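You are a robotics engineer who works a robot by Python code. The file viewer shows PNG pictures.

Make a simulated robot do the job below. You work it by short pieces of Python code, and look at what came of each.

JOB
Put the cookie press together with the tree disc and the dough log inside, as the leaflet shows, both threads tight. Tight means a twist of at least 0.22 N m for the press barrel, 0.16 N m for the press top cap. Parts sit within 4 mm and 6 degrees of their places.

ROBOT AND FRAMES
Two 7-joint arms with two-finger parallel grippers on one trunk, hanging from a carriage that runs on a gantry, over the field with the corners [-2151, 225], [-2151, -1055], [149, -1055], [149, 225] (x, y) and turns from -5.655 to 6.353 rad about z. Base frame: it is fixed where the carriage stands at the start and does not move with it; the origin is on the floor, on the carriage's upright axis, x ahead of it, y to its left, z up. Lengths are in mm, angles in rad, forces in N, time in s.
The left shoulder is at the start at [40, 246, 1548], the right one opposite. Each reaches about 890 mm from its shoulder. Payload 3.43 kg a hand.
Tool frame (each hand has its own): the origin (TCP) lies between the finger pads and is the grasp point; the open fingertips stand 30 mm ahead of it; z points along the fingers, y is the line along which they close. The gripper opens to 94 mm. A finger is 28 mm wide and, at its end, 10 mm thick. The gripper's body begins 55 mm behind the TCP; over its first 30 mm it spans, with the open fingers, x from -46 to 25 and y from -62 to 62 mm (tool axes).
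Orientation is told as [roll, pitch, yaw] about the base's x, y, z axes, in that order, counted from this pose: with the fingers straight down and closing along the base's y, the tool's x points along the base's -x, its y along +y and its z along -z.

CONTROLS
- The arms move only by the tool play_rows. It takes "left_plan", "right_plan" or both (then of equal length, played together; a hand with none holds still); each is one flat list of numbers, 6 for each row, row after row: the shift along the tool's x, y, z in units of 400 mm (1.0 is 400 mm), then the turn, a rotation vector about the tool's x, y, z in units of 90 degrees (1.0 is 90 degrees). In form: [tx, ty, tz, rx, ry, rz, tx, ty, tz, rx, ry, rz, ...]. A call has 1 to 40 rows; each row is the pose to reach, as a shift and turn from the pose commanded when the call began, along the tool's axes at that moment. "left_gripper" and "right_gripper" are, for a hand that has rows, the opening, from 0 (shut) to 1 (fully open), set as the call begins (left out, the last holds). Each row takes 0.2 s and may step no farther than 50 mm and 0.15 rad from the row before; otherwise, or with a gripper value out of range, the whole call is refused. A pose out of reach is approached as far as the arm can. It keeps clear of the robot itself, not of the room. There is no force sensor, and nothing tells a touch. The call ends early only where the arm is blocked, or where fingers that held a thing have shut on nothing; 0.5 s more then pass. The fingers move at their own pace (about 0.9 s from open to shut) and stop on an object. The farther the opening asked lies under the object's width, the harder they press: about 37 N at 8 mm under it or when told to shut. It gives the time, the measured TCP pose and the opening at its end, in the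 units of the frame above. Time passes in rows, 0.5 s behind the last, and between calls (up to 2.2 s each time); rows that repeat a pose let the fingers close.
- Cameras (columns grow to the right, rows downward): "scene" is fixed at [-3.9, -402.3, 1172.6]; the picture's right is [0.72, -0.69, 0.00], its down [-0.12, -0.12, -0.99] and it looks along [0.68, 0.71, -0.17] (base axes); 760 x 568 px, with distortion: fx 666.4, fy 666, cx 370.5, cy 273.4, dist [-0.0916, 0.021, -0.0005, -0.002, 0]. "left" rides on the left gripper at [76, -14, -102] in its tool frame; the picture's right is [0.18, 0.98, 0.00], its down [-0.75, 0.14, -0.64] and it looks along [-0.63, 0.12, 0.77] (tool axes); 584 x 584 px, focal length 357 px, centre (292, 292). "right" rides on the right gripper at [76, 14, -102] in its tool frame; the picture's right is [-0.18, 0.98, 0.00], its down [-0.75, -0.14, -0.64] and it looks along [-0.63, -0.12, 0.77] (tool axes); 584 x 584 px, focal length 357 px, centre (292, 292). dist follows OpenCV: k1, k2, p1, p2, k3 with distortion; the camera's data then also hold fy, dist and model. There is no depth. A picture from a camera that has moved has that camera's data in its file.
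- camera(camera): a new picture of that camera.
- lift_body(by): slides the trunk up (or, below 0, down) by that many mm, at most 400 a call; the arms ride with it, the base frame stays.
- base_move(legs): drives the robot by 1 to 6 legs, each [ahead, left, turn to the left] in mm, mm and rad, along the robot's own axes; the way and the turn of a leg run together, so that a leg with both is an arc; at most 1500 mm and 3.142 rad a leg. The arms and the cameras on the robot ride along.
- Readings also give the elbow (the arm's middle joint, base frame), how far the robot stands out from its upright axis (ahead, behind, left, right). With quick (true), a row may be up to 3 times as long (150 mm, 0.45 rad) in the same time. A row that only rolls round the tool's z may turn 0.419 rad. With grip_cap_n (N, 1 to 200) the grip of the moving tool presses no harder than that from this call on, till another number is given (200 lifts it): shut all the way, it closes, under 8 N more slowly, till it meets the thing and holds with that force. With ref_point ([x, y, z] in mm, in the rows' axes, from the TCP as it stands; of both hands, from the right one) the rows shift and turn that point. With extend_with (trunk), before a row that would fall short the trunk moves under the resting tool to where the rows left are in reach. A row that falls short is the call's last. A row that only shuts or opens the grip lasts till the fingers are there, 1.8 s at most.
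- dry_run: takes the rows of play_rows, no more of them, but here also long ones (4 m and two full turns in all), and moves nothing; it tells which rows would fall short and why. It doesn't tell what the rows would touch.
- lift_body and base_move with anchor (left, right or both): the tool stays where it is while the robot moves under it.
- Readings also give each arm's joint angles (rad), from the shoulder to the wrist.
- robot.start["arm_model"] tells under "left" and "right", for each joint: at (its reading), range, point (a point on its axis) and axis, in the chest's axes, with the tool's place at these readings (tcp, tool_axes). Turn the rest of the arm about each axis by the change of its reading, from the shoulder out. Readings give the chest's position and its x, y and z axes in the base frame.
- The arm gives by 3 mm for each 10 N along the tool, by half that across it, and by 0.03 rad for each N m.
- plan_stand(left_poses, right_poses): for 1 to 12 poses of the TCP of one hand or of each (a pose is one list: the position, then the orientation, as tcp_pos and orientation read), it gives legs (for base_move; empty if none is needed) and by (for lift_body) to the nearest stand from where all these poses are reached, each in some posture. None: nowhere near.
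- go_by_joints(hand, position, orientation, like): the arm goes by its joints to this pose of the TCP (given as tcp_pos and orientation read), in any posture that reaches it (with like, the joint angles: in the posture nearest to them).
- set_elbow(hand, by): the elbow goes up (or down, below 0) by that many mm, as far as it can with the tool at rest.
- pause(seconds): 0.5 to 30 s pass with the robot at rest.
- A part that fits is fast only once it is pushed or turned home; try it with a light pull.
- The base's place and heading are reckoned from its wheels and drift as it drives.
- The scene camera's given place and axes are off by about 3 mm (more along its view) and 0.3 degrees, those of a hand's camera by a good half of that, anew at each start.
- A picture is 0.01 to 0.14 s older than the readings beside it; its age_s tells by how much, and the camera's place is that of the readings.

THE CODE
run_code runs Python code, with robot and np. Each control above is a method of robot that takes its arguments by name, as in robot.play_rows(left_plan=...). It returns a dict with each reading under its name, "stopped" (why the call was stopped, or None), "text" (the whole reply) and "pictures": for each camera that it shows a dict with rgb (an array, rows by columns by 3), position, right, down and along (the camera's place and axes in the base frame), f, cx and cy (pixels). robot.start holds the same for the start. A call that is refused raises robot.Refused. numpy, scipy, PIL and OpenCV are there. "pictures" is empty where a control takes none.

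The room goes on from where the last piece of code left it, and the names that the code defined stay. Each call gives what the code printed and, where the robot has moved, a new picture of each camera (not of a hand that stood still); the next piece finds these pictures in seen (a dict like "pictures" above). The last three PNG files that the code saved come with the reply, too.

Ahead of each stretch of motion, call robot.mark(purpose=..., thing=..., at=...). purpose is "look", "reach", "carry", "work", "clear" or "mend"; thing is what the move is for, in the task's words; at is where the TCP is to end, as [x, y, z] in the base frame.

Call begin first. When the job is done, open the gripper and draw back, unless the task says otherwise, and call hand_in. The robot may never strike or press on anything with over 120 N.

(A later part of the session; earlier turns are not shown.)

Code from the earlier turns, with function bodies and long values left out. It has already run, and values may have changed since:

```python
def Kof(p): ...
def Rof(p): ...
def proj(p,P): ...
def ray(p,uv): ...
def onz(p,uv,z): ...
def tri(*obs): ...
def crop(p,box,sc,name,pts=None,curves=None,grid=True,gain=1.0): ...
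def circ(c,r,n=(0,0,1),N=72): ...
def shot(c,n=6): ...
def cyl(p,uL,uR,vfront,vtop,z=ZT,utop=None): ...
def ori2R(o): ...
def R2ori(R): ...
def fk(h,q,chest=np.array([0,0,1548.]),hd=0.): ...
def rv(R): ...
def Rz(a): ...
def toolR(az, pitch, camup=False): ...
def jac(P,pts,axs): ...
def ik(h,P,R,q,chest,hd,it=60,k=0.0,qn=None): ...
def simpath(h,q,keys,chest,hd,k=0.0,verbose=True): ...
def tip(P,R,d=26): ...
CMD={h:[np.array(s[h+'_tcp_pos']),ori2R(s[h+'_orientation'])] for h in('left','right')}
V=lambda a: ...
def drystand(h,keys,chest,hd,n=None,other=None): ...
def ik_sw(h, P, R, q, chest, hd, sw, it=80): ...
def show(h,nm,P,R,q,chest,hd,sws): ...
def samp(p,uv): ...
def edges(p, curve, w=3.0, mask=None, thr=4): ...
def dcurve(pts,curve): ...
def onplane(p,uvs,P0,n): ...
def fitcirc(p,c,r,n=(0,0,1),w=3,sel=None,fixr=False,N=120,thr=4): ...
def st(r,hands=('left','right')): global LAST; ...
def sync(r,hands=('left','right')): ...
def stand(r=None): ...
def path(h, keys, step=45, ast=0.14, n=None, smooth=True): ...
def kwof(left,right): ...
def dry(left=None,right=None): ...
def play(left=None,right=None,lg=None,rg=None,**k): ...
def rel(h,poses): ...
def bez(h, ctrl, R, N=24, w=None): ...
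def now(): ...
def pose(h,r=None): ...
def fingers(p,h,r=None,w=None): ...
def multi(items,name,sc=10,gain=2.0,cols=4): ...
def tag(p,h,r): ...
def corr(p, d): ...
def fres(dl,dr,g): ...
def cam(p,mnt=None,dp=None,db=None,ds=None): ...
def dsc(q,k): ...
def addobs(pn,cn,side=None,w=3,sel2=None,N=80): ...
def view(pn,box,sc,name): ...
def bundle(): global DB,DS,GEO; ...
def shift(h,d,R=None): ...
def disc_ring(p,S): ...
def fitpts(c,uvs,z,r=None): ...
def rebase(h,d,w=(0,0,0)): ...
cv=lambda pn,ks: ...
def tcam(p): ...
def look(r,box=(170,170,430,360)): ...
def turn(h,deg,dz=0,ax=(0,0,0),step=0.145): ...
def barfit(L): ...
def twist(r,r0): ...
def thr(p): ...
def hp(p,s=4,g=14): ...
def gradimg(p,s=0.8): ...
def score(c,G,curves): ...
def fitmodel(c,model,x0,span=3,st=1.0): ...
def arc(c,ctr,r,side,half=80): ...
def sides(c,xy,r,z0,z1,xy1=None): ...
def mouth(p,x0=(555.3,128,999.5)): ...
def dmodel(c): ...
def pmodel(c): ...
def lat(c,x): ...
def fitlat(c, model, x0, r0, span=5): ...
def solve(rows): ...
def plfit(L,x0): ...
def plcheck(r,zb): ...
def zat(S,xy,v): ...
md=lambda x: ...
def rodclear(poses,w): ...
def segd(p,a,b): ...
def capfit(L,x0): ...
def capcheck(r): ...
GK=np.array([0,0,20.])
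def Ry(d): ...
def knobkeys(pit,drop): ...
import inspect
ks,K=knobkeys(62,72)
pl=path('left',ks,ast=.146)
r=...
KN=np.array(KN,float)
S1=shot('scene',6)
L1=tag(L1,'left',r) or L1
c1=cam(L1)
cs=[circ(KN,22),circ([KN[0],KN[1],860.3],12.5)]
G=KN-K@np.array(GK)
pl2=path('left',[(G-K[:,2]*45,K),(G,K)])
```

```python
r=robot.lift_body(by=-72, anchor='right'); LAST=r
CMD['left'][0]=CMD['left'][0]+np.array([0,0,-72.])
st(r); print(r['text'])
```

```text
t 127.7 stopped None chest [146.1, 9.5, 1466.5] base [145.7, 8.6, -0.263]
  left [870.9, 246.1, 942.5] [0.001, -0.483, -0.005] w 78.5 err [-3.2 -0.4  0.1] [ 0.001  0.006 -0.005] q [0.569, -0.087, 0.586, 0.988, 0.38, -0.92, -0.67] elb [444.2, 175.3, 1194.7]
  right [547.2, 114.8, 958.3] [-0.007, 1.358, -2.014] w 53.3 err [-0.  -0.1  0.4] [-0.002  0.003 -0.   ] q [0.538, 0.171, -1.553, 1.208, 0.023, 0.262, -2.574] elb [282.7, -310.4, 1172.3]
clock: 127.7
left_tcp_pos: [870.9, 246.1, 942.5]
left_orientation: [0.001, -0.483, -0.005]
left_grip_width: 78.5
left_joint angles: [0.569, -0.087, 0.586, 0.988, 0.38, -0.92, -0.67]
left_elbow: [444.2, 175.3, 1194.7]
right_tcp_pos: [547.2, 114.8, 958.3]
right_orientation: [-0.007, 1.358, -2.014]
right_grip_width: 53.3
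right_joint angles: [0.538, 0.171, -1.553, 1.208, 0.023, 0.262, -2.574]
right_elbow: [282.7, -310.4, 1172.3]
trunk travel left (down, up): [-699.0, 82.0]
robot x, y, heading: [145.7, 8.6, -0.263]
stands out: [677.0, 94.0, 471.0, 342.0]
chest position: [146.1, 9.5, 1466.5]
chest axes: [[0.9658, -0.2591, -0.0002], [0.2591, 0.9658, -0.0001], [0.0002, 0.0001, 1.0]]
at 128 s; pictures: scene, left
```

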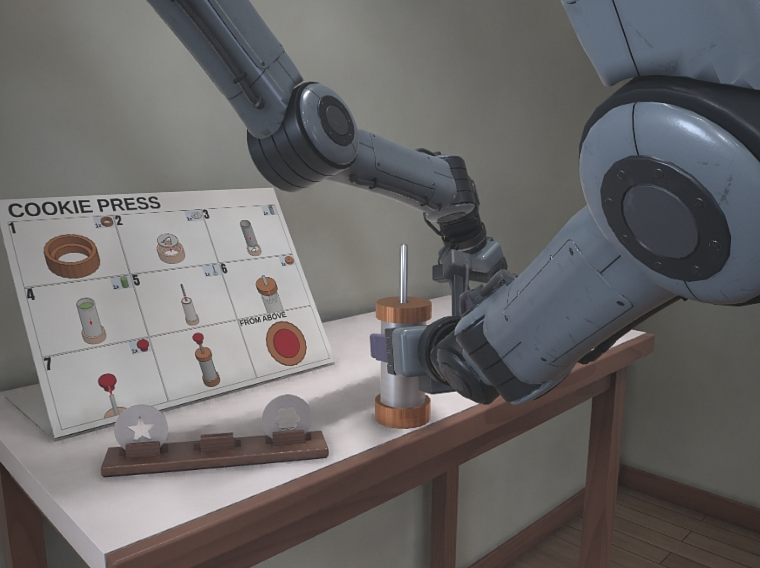

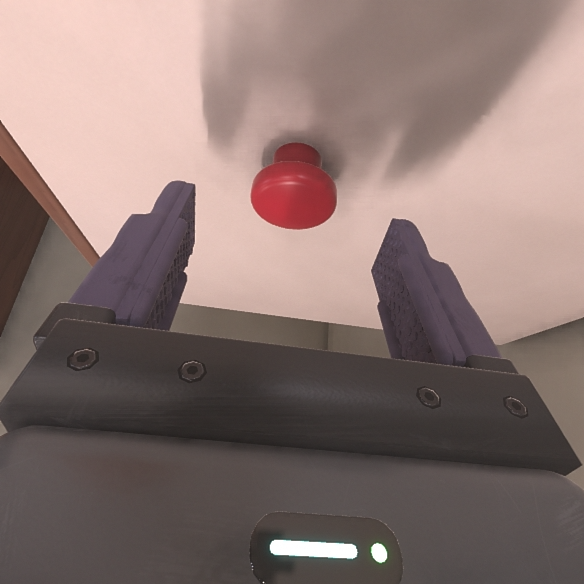

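```python
L2=shot('left',6); L2=tag(L2,'left',r) or L2
c2=cam(L2)
import cv2
from scipy.optimize import least_squares
from scipy.ndimage import map_coordinates
def redness(p):
    a=p['rgb'].astype(float)
    return (a[...,0]-a[...,1])/(a[...,0]+a[...,1]+5)
def outline(p,ctr,N=120,rmax=80,thr=None):
    m=redness(p); out=[]
    for t in np.linspace(0,2*np.pi,N,endpoint=False):
        s=np.arange(5,rmax,0.25); u=ctr[0]+s*np.cos(t); v=ctr[1]+s*np.sin(t)
        val=map_coordinates(m,[v,u],order=1)
        T=thr or 0.22
        idx=np.where(val>T)[0]
        if len(idx)==0: continue
        i=idx[-1]
        if i+1>=len(s): continue
        f=(val[i]-T)/(val[i]-val[i+1]+1e-9)
        out.append([u[i]+f*0.25*np.cos(t), v[i]+f*0.25*np.sin(t)])
    return np.array(out)
o1=outline(L1,(304,90)); o2=outline(L2,(294,188))
def kprof(q):
    # q: rs, R, zc, hh, rf(fillet)
    rs,Rr,zc,hh,rf=q
    pr=[]
    for a in np.linspace(-np.pi/2,0,6): pr.append((Rr-rf+rf*np.cos(a), zc-hh+rf+rf*np.sin(a)))
    for a in np.linspace(0,np.pi/2,6): pr.append((Rr-rf+rf*np.cos(a), zc+hh-rf+rf*np.sin(a)))
    return pr,[(rs,0),(rs,zc)]
def khulls(c,B,q,n=(0,0,1)):
    n=np.array(n,float); n/=np.linalg.norm(n)
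    hs=[]
    for pr in kprof(q):
        P=np.vstack([circ(np.array(B)+n*z,rr,n=n,N=72) for rr,z in pr])
        uv=np.asarray(proj(c,P),np.float32)
        hs.append(cv2.convexHull(uv))
    return hs
def kres(c,o,B,q,n=(0,0,1)):
    hs=khulls(c,B,q,n)
    return np.array([max(cv2.pointPolygonTest(h,(float(p[0]),float(p[1])),True) for h in hs) for p in o])
def f(x):
    return np.r_[kres(c1,o1,[x[0]+x[8],x[1]+x[9],x[2]],x[3:8]),kres(c2,o2,x[:3],x[3:8]),x[8]*1,x[9]*1,(x[2]-860.3)*0.5]
x0=np.array([904.6,246.5,860.3,12,22,25,8,6,0,0])
s=least_squares(f,x0,diff_step=None,x_scale=1.0,jac='2-point',loss='soft_l1',f_scale=0.5) if False else None
def lsq(f,x0,h=0.05,it=12):
    x=np.array(x0,float)
    for _ in range(it):
        r0=f(x); J=np.array([(f(x+h*np.eye(len(x))[i])-r0)/h for i in range(len(x))]).T
        w=1/np.sqrt(1+(r0/0.7)**2)
        dx=np.linalg.solve((J*w[:,None]).T@J+1e-2*np.eye(len(x)),-(J*w[:,None]).T@r0)
        x+=np.clip(dx,-2,2)
    return x,f(x)
x,res=lsq(f,x0)
print(np.round(x,2), np.std(res))
KQ=x[3:8]
hs=khulls(c2,x[:3],KQ)
crop(L2,(234,128,354,248),8,'a.png',curves=[np.vstack([h[:,0],h[:1,0]]) for h in hs],gain=1.3)
crop(L2,(234,128,354,248),8,'b.png',gain=1.3)
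```

```text
[907.91 248.11 855.9   12.74  22.04  25.28   6.73   3.92   0.18  -1.21] 0.23767332947623662
at 128 s; pictures: a.png, b.png
```

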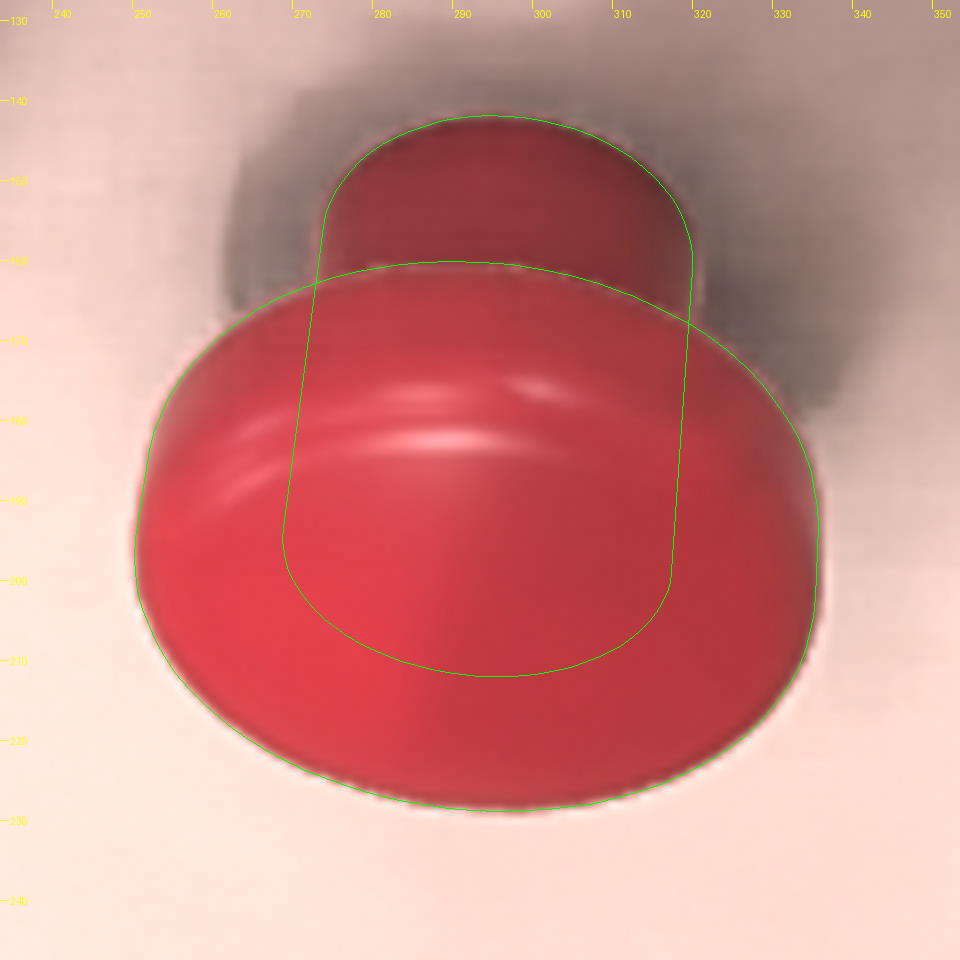

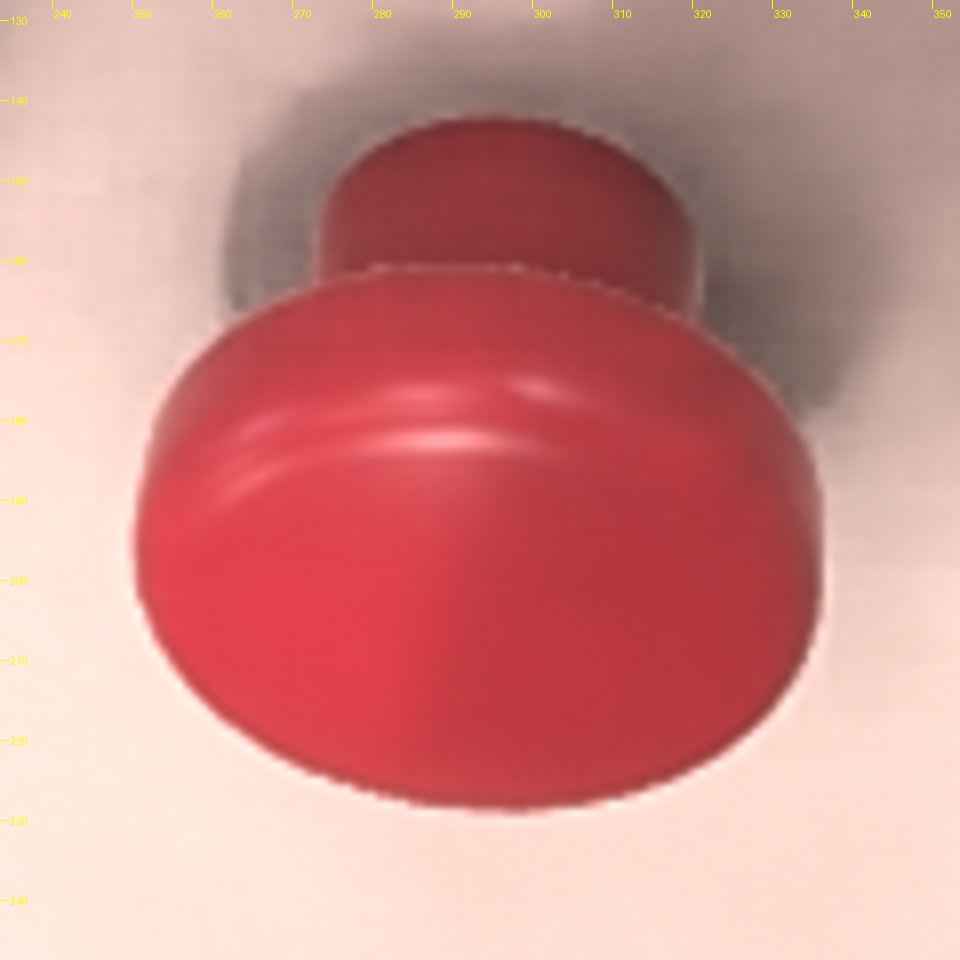

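```python
KN=np.array([906.3,248.0,883.0]); GK=np.array([0,0,19.])
G=KN-K@GK
cur=np.array(r['left_tcp_pos'])
CMD['left'][0]=cur+np.array([1.0,0,0])
pl=path('left',[(G,K)],step=20)
print(len(pl),G)
if dry(left=pl):
    robot.mark(purpose='reach', thing='press knob', at=[float(v) for v in G])
    r=play(left=pl, lg=62)
    L3=shot('left',4); L3=tag(L3,'left',r) or L3; c3=cam(L3)
    ctr=proj(c3,KN[None])[0]
    o3=outline(L3,ctr,rmax=95)
    def f(x): return np.r_[kres(c1,o1,x[:3]+x[8:11],x[3:8]),kres(c2,o2,x[:3]+x[11:14],x[3:8]),kres(c3,o3,x[:3],x[3:8]),x[8:14]*1.0]
    x,res=lsq(f,np.r_[x[:8],np.zeros(6)])
    print(np.round(x,2),res.std())
    P,R=pose('left',r)
    print('head in tool',R.T@(x[:3]+[0,0,x[5]]-P))
```

```text
4 [897.38004031 248.         899.77600426]
dry 4 0 every row is in reach
t 129.0 stopped None chest [146.1, 9.5, 1466.5] base [145.7, 8.6, -0.263]
  left [896.4, 249.0, 898.6] [-0.003, -0.486, 0.0] w 62.3 err [-1.   1.  -1.2] [-0.003  0.003 -0.001] q [0.707, 0.031, 0.632, 0.576, 0.271, -0.696, -0.579] elb [485.9, 203.5, 1227.4]
Traceback (most recent call last):
  File "code85", line 10, in <module>
    r=play(left=pl, lg=62)
  File "code12", line 40, in play
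    extra=[l for l in r['text'].split('\n') if l.split(':')[0] not in s]
                                               ^^^^^^^^^^^^^^^^^^^^^^^^
TypeError: argument of type 'NoneType' is not iterable
at 129 s; pictures: scene, left
```

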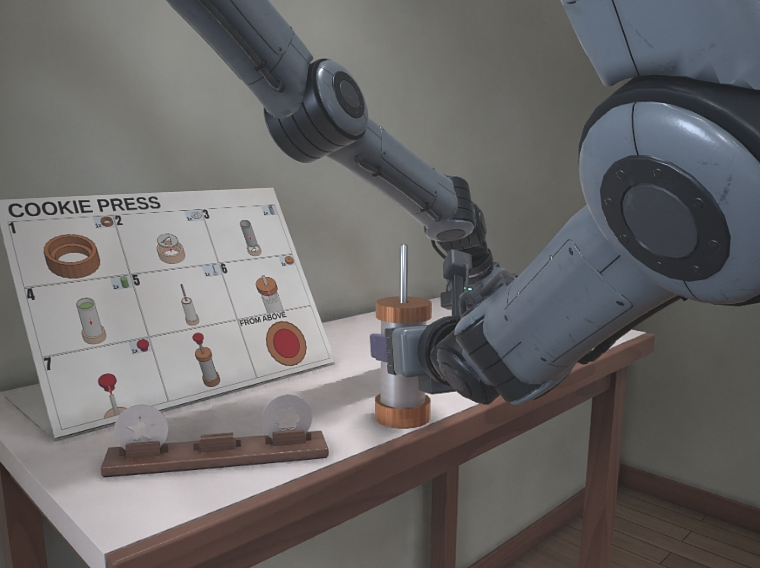

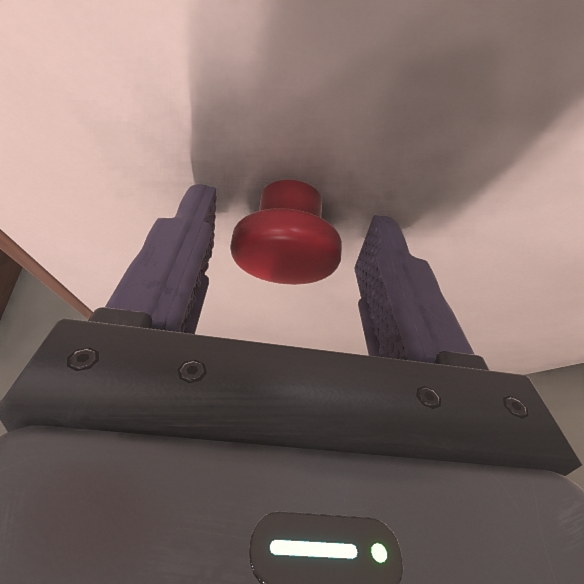

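```python
s=robot.start
r=LAST; st(r); print(CMD['left'][0])
L3=shot('left',4); L3=tag(L3,'left',r) or L3; c3=cam(L3)
o3=outline(L3,(287,238),rmax=64)
def fk3(x): return np.r_[kres(c1,o1,x[:3]+x[8:11],x[3:8]),kres(c2,o2,x[:3]+x[11:14],x[3:8]),kres(c3,o3,x[:3],x[3:8]),x[8:14]*1.0]
xk,res=lsq(fk3,np.r_[x[:8],np.zeros(6)])
print(np.round(xk,2),res.std())
P,R=pose('left',r)
print('head in tool',R.T@(xk[:3]+[0,0,xk[5]]-P))
hs=khulls(c3,xk[:3],xk[3:8])
crop(L3,(180,160,400,310),5,'a.png',curves=[np.vstack([h[:,0],h[:1,0]]) for h in hs],gain=1.5)
```

```text
t 129.0 stopped None chest [146.1, 9.5, 1466.5] base [145.7, 8.6, -0.263]
  left [896.4, 249.0, 898.6] [-0.003, -0.486, 0.0] w 62.3 err [-1.   1.  -1.2] [-0.003  0.003 -0.001] q [0.707, 0.031, 0.632, 0.576, 0.271, -0.696, -0.579] elb [485.9, 203.5, 1227.4]
  right [547.3, 114.9, 958.3] [-0.007, 1.359, -2.013] w 53.3 err [0.1 0.  0.4] [-0.002  0.002  0.001] q [0.538, 0.171, -1.553, 1.208, 0.023, 0.262, -2.576] elb [282.7, -310.4, 1172.3]
[897.38004031 248.         899.77600426]
[908.51 247.49 857.27  12.52  21.9   25.41   6.82   4.2   -1.54  -0.71  -0.06  -1.51   0.52  -0.79] 0.27200704344859084
head in tool [-3.27790918 -1.44750732 19.73419672]
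at 129 s; pictures: a.png
```

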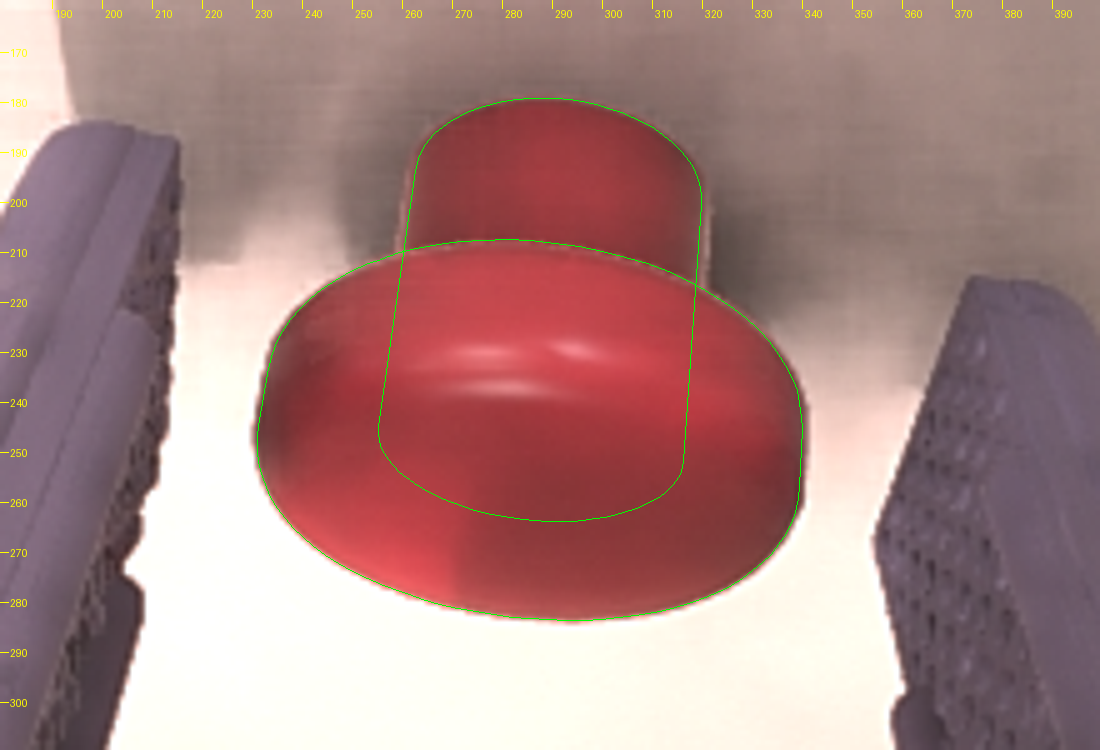

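```python
tgt=CMD['left'][0]+np.array([1.5,-0.6,0.])
r=play(left=[(tgt,K),(tgt,K),(tgt,K)], lg=0, grip_cap_n=200)
L4=shot('left',6); L4=tag(L4,'left',r) or L4; c4=cam(L4)
crop(L4,(180,160,400,310),5,'a.png',curves=[np.vstack([h[:,0],h[:1,0]]) for h in khulls(c4,xk[:3],xk[3:8])],gain=1.5)
```

```text
t 130.0 stopped None chest [146.2, 9.5, 1466.5] base [145.7, 8.6, -0.263]
  left [899.1, 247.6, 898.6] [-0.003, -0.488, 0.0] w 41.8 err [ 0.2  0.2 -1.2] [-0.003  0.001 -0.001] q [0.721, 0.04, 0.628, 0.543, 0.269, -0.679, -0.572] elb [489.1, 204.4, 1227.0]
  !! ["left joints allow a turn about the tool's z of: [5.585, -5.411]"]
at 130 s; pictures: scene, left, a.png
```

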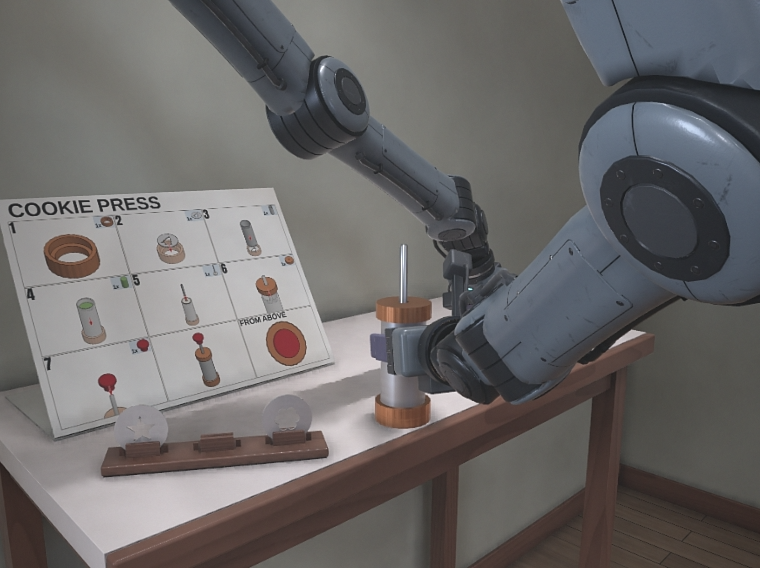

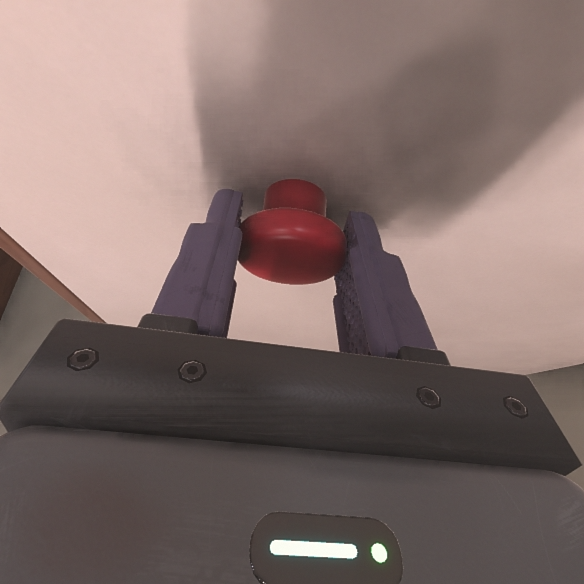

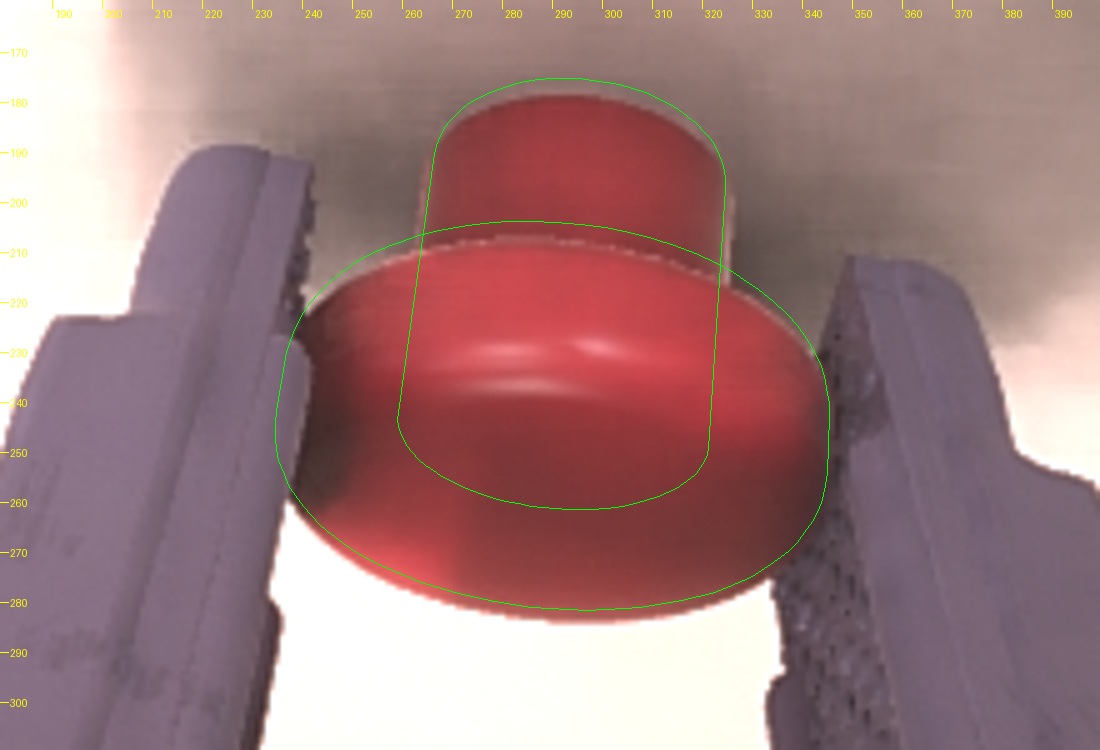

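```python
K2=toolR(-15,62)
HK=np.array([-2.0,0,18.5])
T=np.array([554.3,127.5,1112.])-K2@HK
robot.mark(purpose='carry', thing='press knob', at=[float(v) for v in T+[0,0,-14]])
e0=CMD['left'][0]-np.array(r['left_tcp_pos'])
r=robot.lift_body(by=72, anchor='right'); LAST=r
CMD['left'][0]=CMD['left'][0]+np.array([0,0,72.])
st(r)
L5=shot('left',6); L5=tag(L5,'left',r) or L5; c5=cam(L5)
o5=outline(L5,(292,238),rmax=62)
o5=o5[(o5[:,0]>244)&(o5[:,0]<341)]
KQ=xk[3:8].copy(); KQ*=22/KQ[1]
P,R=pose('left',r)
def fk5(x): 
    n=np.array([x[3]/25,x[4]/25,1.]); return np.r_[kres(c5,o5,x[:3],KQ,n),x[3]*0.3,x[4]*0.3]
x5,res=lsq(fk5,np.r_[P+R@HK-[0,0,25.4],0,0])
n5=np.array([x5[3]/25,x5[4]/25,1.]); n5/=np.linalg.norm(n5)
print(np.round(x5,2),res.std(),'tilt deg',np.degrees(n5[:2]))
print('head in tool',R.T@(x5[:3]+n5*KQ[2]-P),'bottom in tool',R.T@(x5[:3]-P))
crop(L5,(180,160,400,310),5,'a.png',curves=[np.vstack([h[:,0],h[:1,0]]) for h in khulls(c5,x5[:3],KQ,n5)],gain=1.5)
```

```text
t 131.6 stopped None chest [146.9, 10.7, 1538.2] base [145.7, 8.6, -0.263]
  left [898.9, 247.6, 970.1] [-0.003, -0.488, 0.0] w 41.8 err [ 0.   0.2 -1.7] [-0.003  0.001 -0.001] q [0.721, 0.038, 0.63, 0.545, 0.271, -0.679, -0.574] elb [492.4, 206.5, 1300.4]
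  right [547.4, 115.2, 958.2] [-0.006, 1.366, -2.014] w 53.3 err [0.2 0.3 0.3] [ 0.005 -0.001 -0.001] q [0.48, -0.003, -1.571, 0.791, 0.066, 0.513, -2.602] elb [280.5, -247.5, 1239.0]
[910.56 247.68 928.62  -0.1    0.18] 2.7804984044303773 tilt deg [-0.21961213  0.42309819]
head in tool [-2.73257416  0.32688918 19.51305653] bottom in tool [ 9.14868761  0.20616913 42.10496195]
at 132 s; pictures: scene, left, a.png
```

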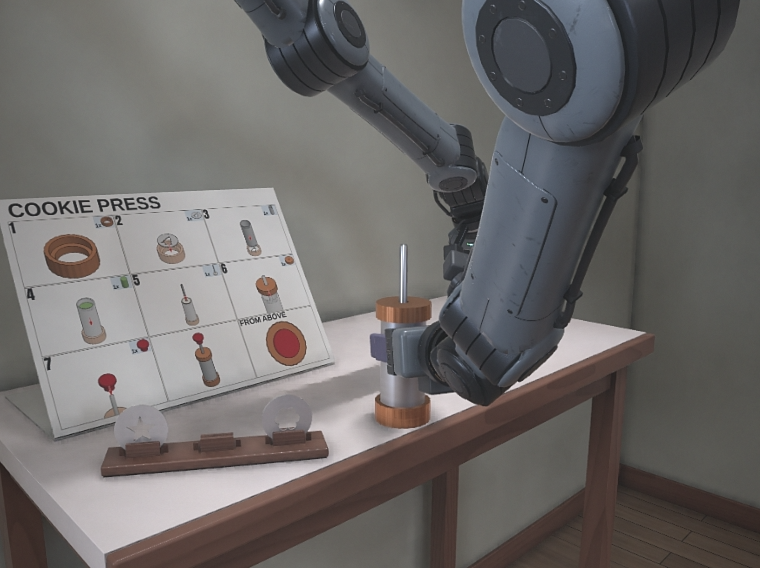

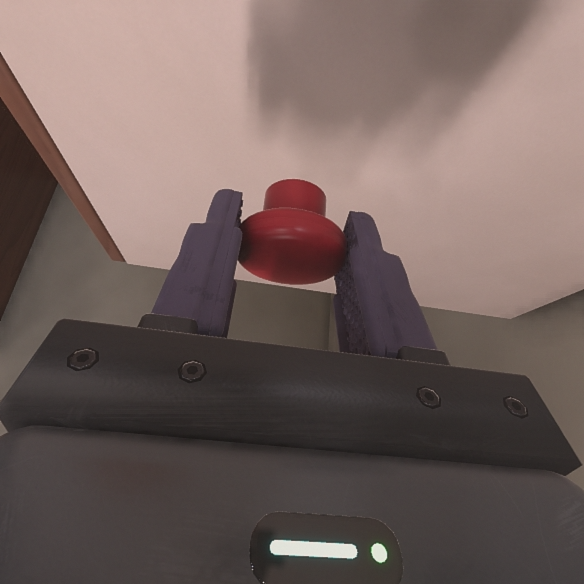

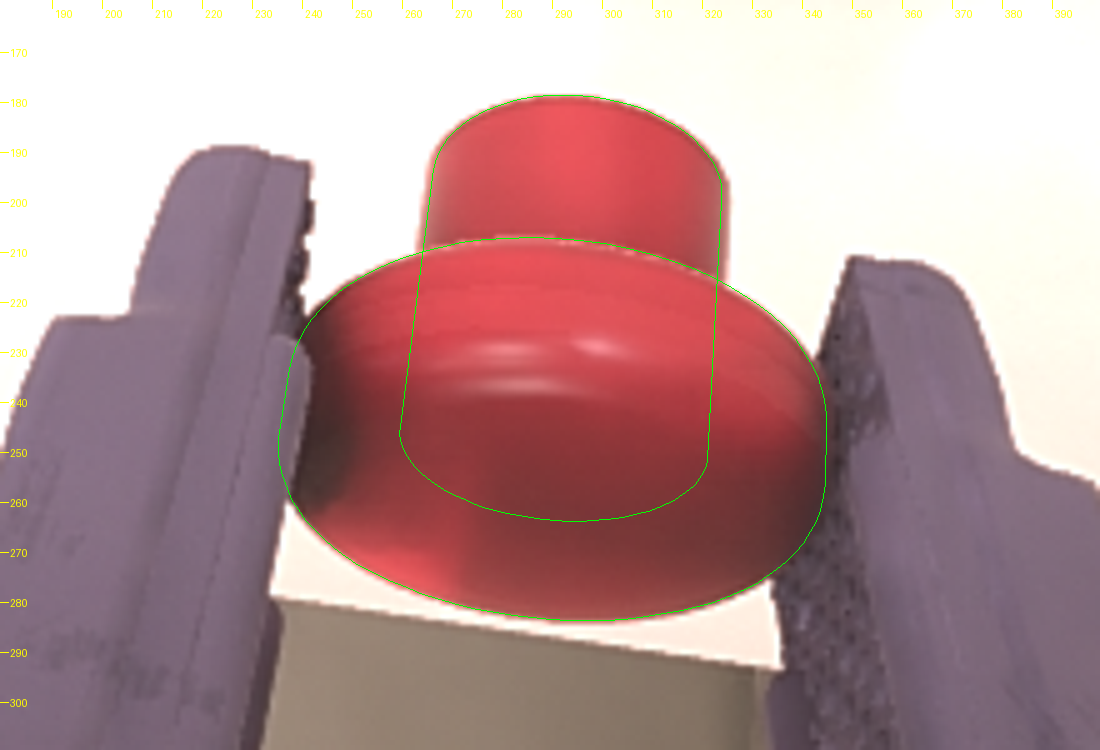

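```python
HK=np.array([-2.7,0.3,19.5]); BK=np.array([9.1,0.2,42.1])
T=np.array([554.5,127.3,1088.])-K2@BK
ks=bez('left',[np.array([815,222,1100.]),np.array([600,146,1185.]),T],K2)
pl=path('left',ks)
for P_,R_ in pl: print(np.round(P_,1), 'stem',np.round(P_+R_@BK,1),'cam',np.round(P_+R_@np.array([76,-14,-102.])))
print(dry(left=pl))
try:
    simpath('left',np.array(r['left_joint angles']),pl,np.array(r['chest position']),-0.263)
except Exception as e: print('sim',e)
```

```text
[886.4 243.6 989.2] stem [898.2 243.6 947.7] cam [ 771.  231. 1044.]
[ 858.4  234.6 1021.1] stem [870.1 234.3 979.6] cam [ 743.  225. 1075.]
[ 827.1  224.3 1049.4] stem [ 838.8  223.7 1007.9] cam [ 711.  218. 1104.]
[ 793.4  213.1 1074.4] stem [ 805.1  212.2 1032.9] cam [ 678.  210. 1129.]
[ 757.9  201.1 1096.3] stem [ 769.5  199.9 1054.9] cam [ 642.  201. 1151.]
[ 720.8  188.5 1115.1] stem [ 732.4  187.1 1073.6] cam [ 605.  191. 1169.]
[ 682.3  175.5 1130.4] stem [ 693.9  173.7 1089. ] cam [ 567.  181. 1185.]
[ 642.5  162.1 1141.6] stem [ 654.   160.  1100.2] cam [ 527.  171. 1196.]
[ 601.6  148.5 1146.6] stem [ 613.1  146.1 1105.1] cam [ 486.  160. 1201.]
[ 560.9  135.4 1140.6] stem [ 572.3  132.7 1099.1] cam [ 446.  150. 1195.]
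[ 543.1  130.1 1129.4] stem [ 554.5  127.3 1088. ] cam [ 428.  146. 1184.]
dry 11 0 every row is in reach
True
sim not enough values to unpack (expected 3, got 2)
at 132 s; pictures: scene
```

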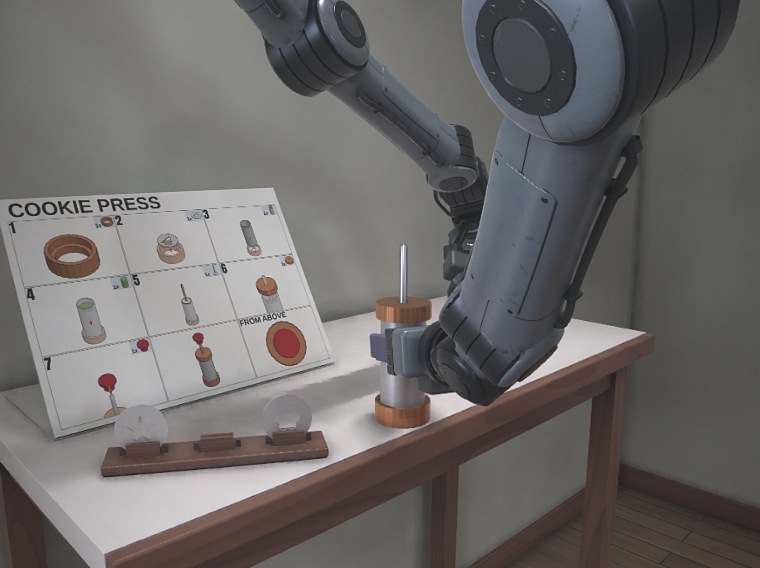

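```python
r=play(left=pl)
L6=shot('left',6); L6=tag(L6,'left',r) or L6; c6=cam(L6)
S6=shot('scene',8); cS=cam(S6)
P,R=pose('left',r)
B=P+R@BK; print('stem bottom',B)
crop(L6,(220,60,380,300),5,'a.png',curves=[proj(c6,circ([554.4,127.3,1075],5)),proj(c6,circ([554.4,127.3,1004.5],5)),proj(c6,circ(B,12.5))],gain=1.3)
crop(S6,(370,190,440,270),12,'b.png',curves=[np.vstack([h[:,0],h[:1,0]]) for h in khulls(cS,B,KQ)]+[proj(cS,circ([554.4,127.3,1075],5))],gain=1.3)
```

```text
t 134.2 stopped None chest [146.9, 10.7, 1538.6] base [145.7, 8.6, -0.263]
  left [545.1, 132.5, 1129.0] [-0.002, -0.489, -0.263] w 41.8 err [ 2.   2.4 -0.4] [-0.002  0.    -0.002] q [-0.354, 0.248, -0.421, 2.321, 0.965, -1.384, -0.497] elb [182.8, 328.1, 1219.9]
  !! ["left joints allow a turn about the tool's z of: [4.538, -4.014]"]
stem bottom [ 556.46915532  129.55893262 1087.55904888]
at 134 s; pictures: scene, left, a.png, b.png
```

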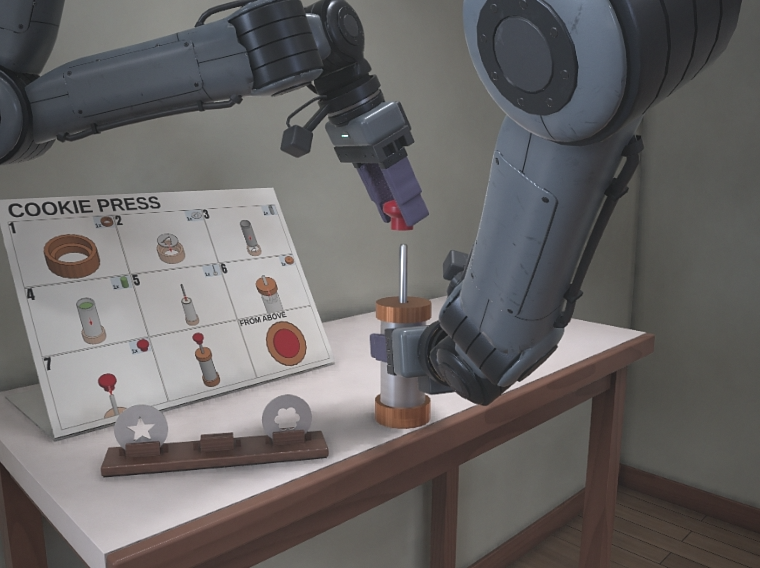

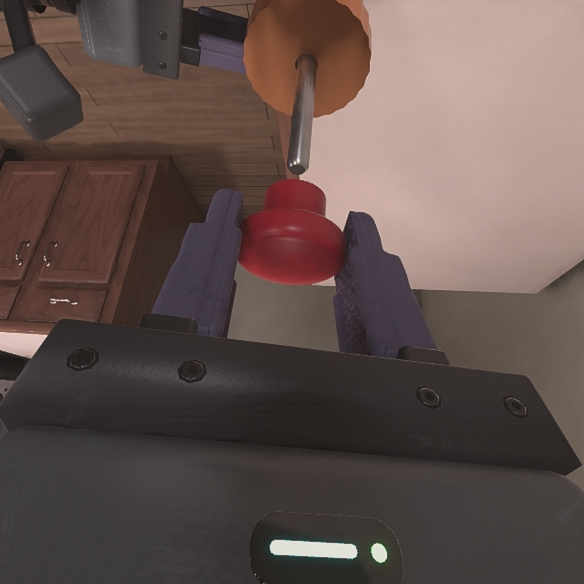

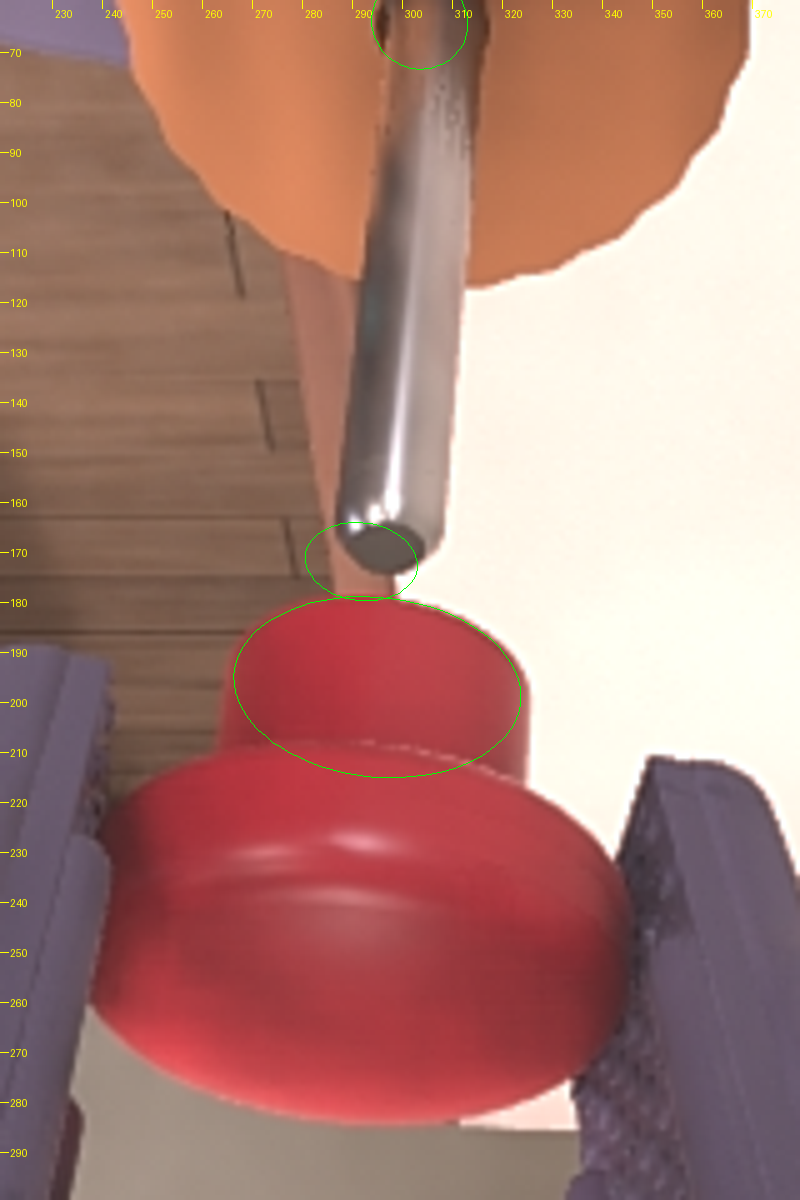

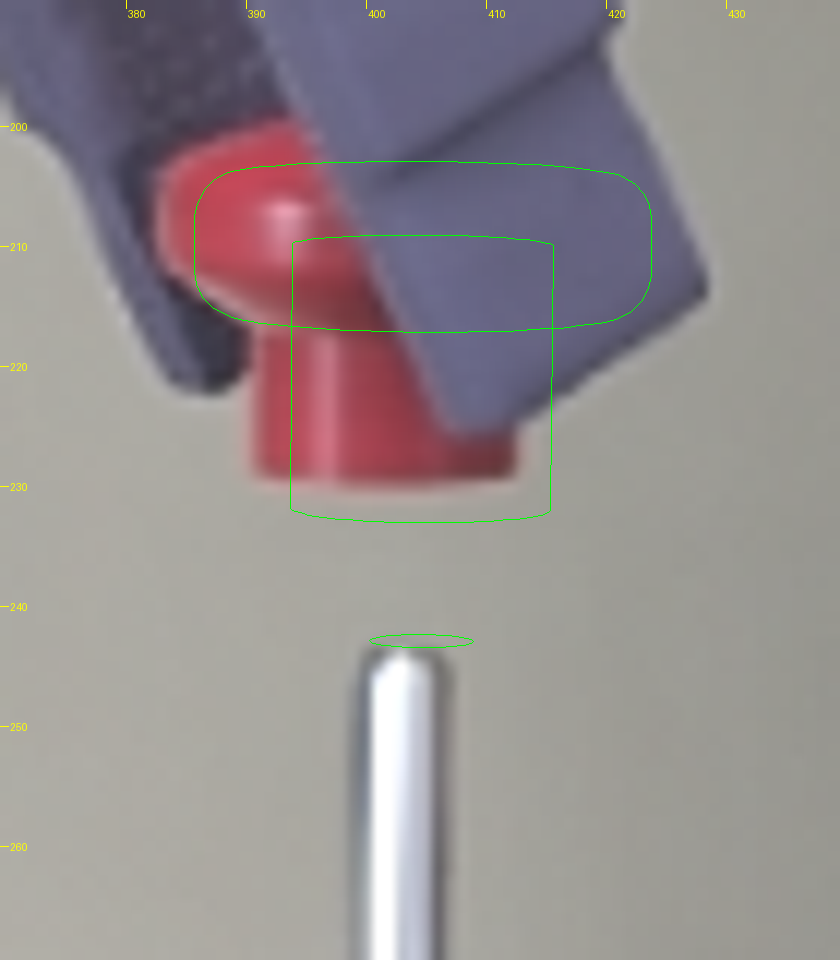

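```python
from scipy.ndimage import gaussian_filter1d
def edge1(prof,lo,hi,sgn):
    g=np.gradient(gaussian_filter1d(prof.astype(float),0.5))*sgn
    i=lo+int(np.argmax(g[lo:hi+1])); a,b,c=g[i-1],g[i],g[i+1]
    return i+0.5*(a-c)/(a-2*b+c)
def relk(S,L,r,vs,vr,uvrod):
    cS=cam(S); cL=cam(L); A=S['rgb'].astype(float); g=A[...,1]
    pr=g[vs-4:vs-1].mean(0); ul=edge1(pr,385,397,-1); ur=edge1(pr,408,420,1)
    pv=g[:,int(ul)+4:int(ur)-3].mean(1); vb=edge1(pv,vs-3,vs+3,1)
    pr=g[vr+4:vr+12].mean(0); rl=edge1(pr,396,400,-1); rr=edge1(pr,406,410,1)
    print('stem',ul,ur,(ul+ur)/2,'vb',vb,'rod',rl,rr,(rl+rr)/2)
    return (ul+ur)/2,vb,(rl+rr)/2
us,vb,ur_=relk(S6,L6,r,230,243,None)
A=S6['rgb'].astype(float)
print(np.round(A[240:248,398:409,1]))
for v0 in (247,260,275,288):
    pr=A[v0:v0+6,:,1].mean(0); print(v0,edge1(pr,396,400,-1),edge1(pr,405,410,1))
crop(L6,(275,150,320,190),20,'a.png',gain=1.3)
for gap in (15.5,16.5,17.5):
    X=onz(c6,(297.1,168.9),B[2]-gap); d=np.array(X)-B
    print(gap,np.round(d,2),'lat',d[0]*0.69-d[1]*0.72)
Xs=onz(cS,(us,vb),1090); print(proj(cS,np.array([[554.4,127.3,1090],[554.4,127.3,1070],[554.4,127.3,1010]])))
```

```text
stem 390.82063436872124 412.60156624441964 401.7111003065704 vb 229.84730320805866 rod 398.1249322598057 407.40212024204914 402.7635262509274
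[[129. 128. 128. 129. 128. 128. 128. 128. 127. 126. 126.]
 [128. 128. 128. 128. 128. 128. 128. 126. 128. 126. 125.]
 [128. 129. 130. 129. 128. 128. 128. 128. 128. 127. 126.]
 [128. 130. 126. 121. 123. 123. 123. 123. 126. 127. 126.]
 [128. 129. 108.  94. 128. 156. 117. 102. 102. 124. 128.]
 [129. 126. 100. 125. 184. 213. 160. 126.  89. 108. 126.]
 [130. 120. 102. 179. 224. 200. 170. 143.  93.  99. 126.]
 [128. 112. 100. 197. 242. 196. 162. 142.  92.  99. 128.]]
247 398.1785295184692 407.41660746225654
260 397.70922680665296 407.26227608678636
275 397.6678474611941 407.17550242880236
288 397.55207164353794 407.09574763044265
15.5 [ -0.75  -0.21 -15.5 ] lat -0.36567833412649964
16.5 [  0.37  -0.39 -16.5 ] lat 0.5376383593187051
17.5 [  1.5   -0.57 -17.5 ] lat 1.4409550527639678
[[404.74553995 230.06658014]
 [404.57966998 247.19083639]
 [404.05637848 297.6894828 ]]
at 134 s; pictures: a.png
```

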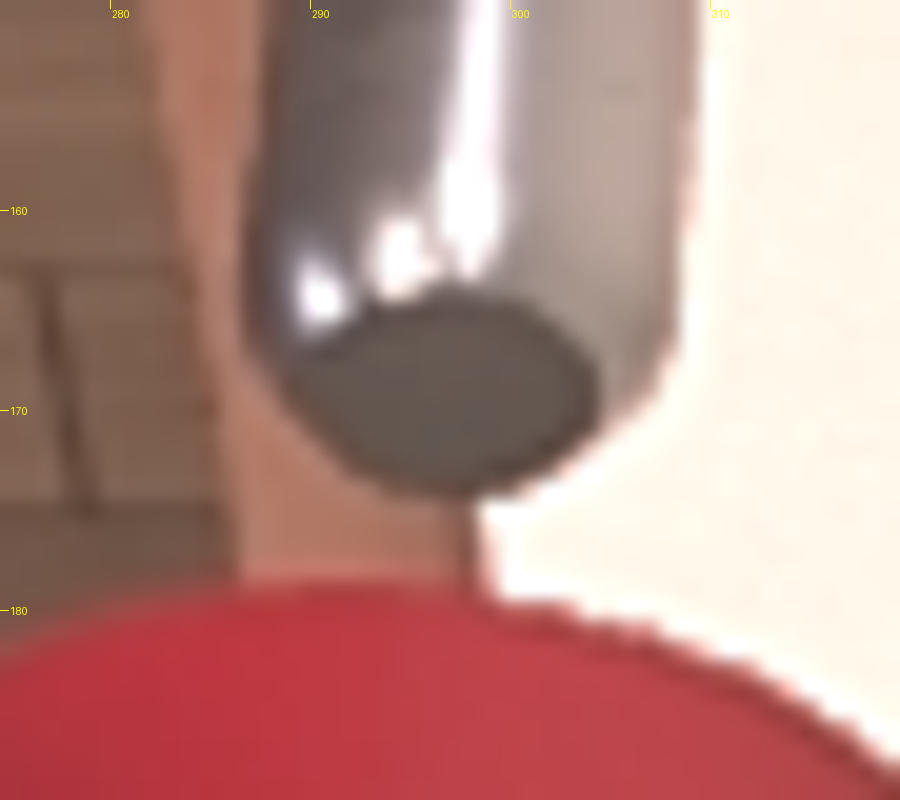

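```python
p0=CMD['left'][0].copy(); t1=np.array([545.6,131.0,1115.2])
r=play(left=[(p0+(t1-p0)*np.array([.8,.8,.55]),K2),(t1,K2)])
def meas(r,name='a'):
    L=shot('left',5); L=tag(L,'left',r) or L; c=cam(L); S=shot('scene',8)
    P,R=pose('left',r); B=P+R@BK
    crop(L,(220,60,380,300),5,'a.png',curves=[proj(c,circ(B-[0,0,d],5)) for d in (20,40,60)]+[proj(c,circ(B,12.5))],gain=1.3)
    crop(S,(370,200,440,280),12,'b.png',gain=1.3)
    return L,S,c,B
L7,S7,c7,B=meas(r)
```

```text
t 135.0 stopped None chest [146.8, 10.7, 1538.5] base [145.7, 8.6, -0.263]
  left [544.6, 132.3, 1114.4] [-0.002, -0.489, -0.265] w 41.8 err [-1.   1.3 -0.8] [-0.002  0.    -0.004] q [-0.408, 0.073, -0.304, 2.286, 0.859, -1.318, -0.595] elb [150.1, 279.2, 1214.2]
  !! ["left joints allow a turn about the tool's z of: [5.236, -0.698]"]
at 135 s; pictures: scene, left, a.png, b.png
```

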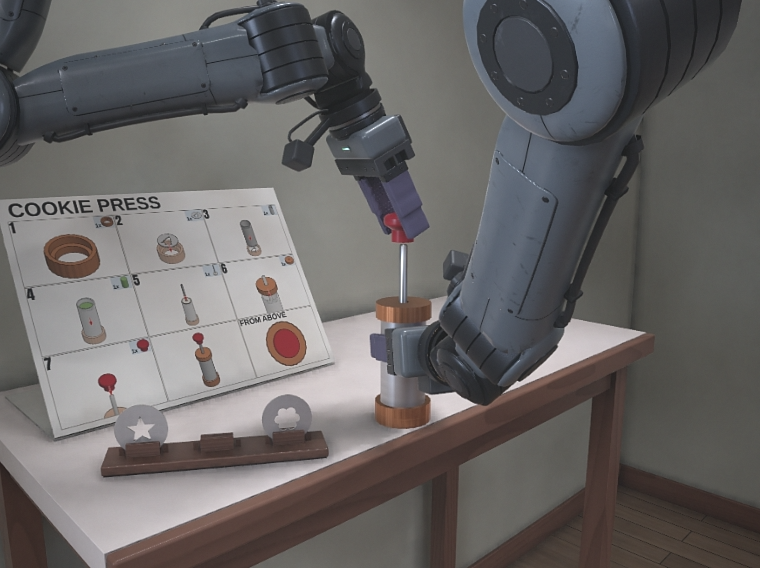

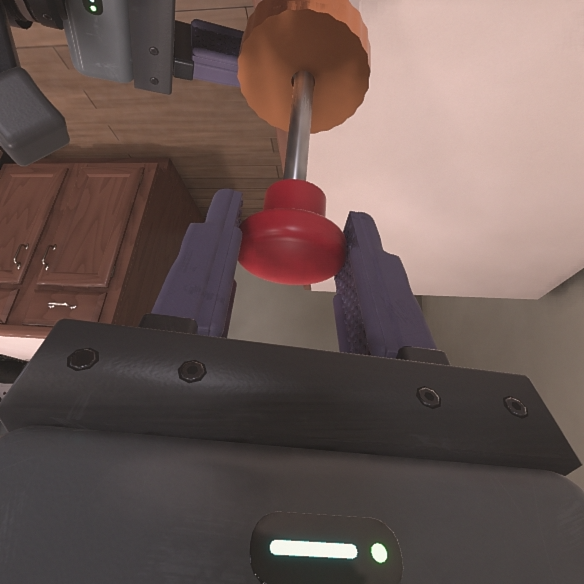

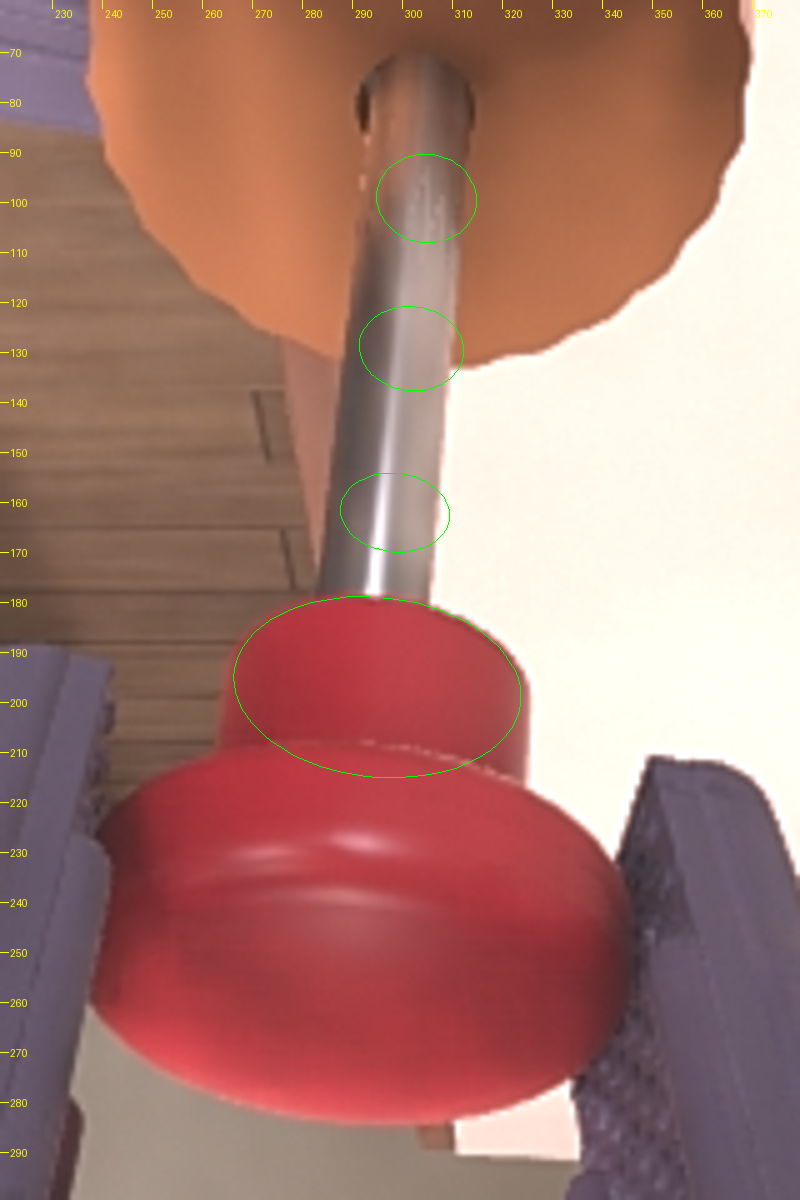

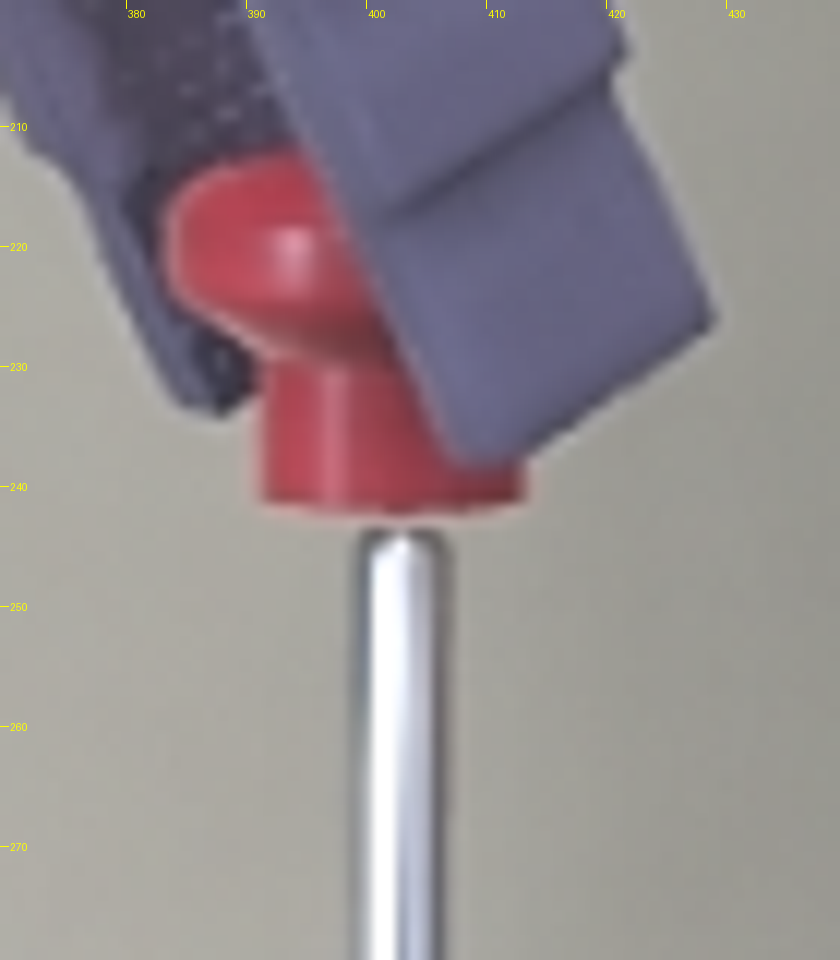

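```python
p0=CMD['left'][0].copy()
rows=[(p0+np.array(d),K2) for d in ([0.2,-0.7,-2.5],[0.2,-0.8,-6],[0.2,-0.8,-11])]
r=play(left=rows)
L8,S8,c8,B=meas(r)
```

```text
t 136.5 stopped None chest [146.8, 10.7, 1538.5] base [145.7, 8.6, -0.263]
  left [547.0, 132.2, 1104.8] [-0.002, -0.489, -0.265] w 41.8 err [1.2 2.  0.6] [-0.002  0.    -0.004] q [-0.435, -0.026, -0.236, 2.26, 0.761, -1.276, -0.618] elb [133.0, 250.6, 1219.1]
  !! ["left joints allow a turn about the tool's z of: [5.236, -0.349]"]
at 137 s; pictures: scene, left, a.png, b.png
```

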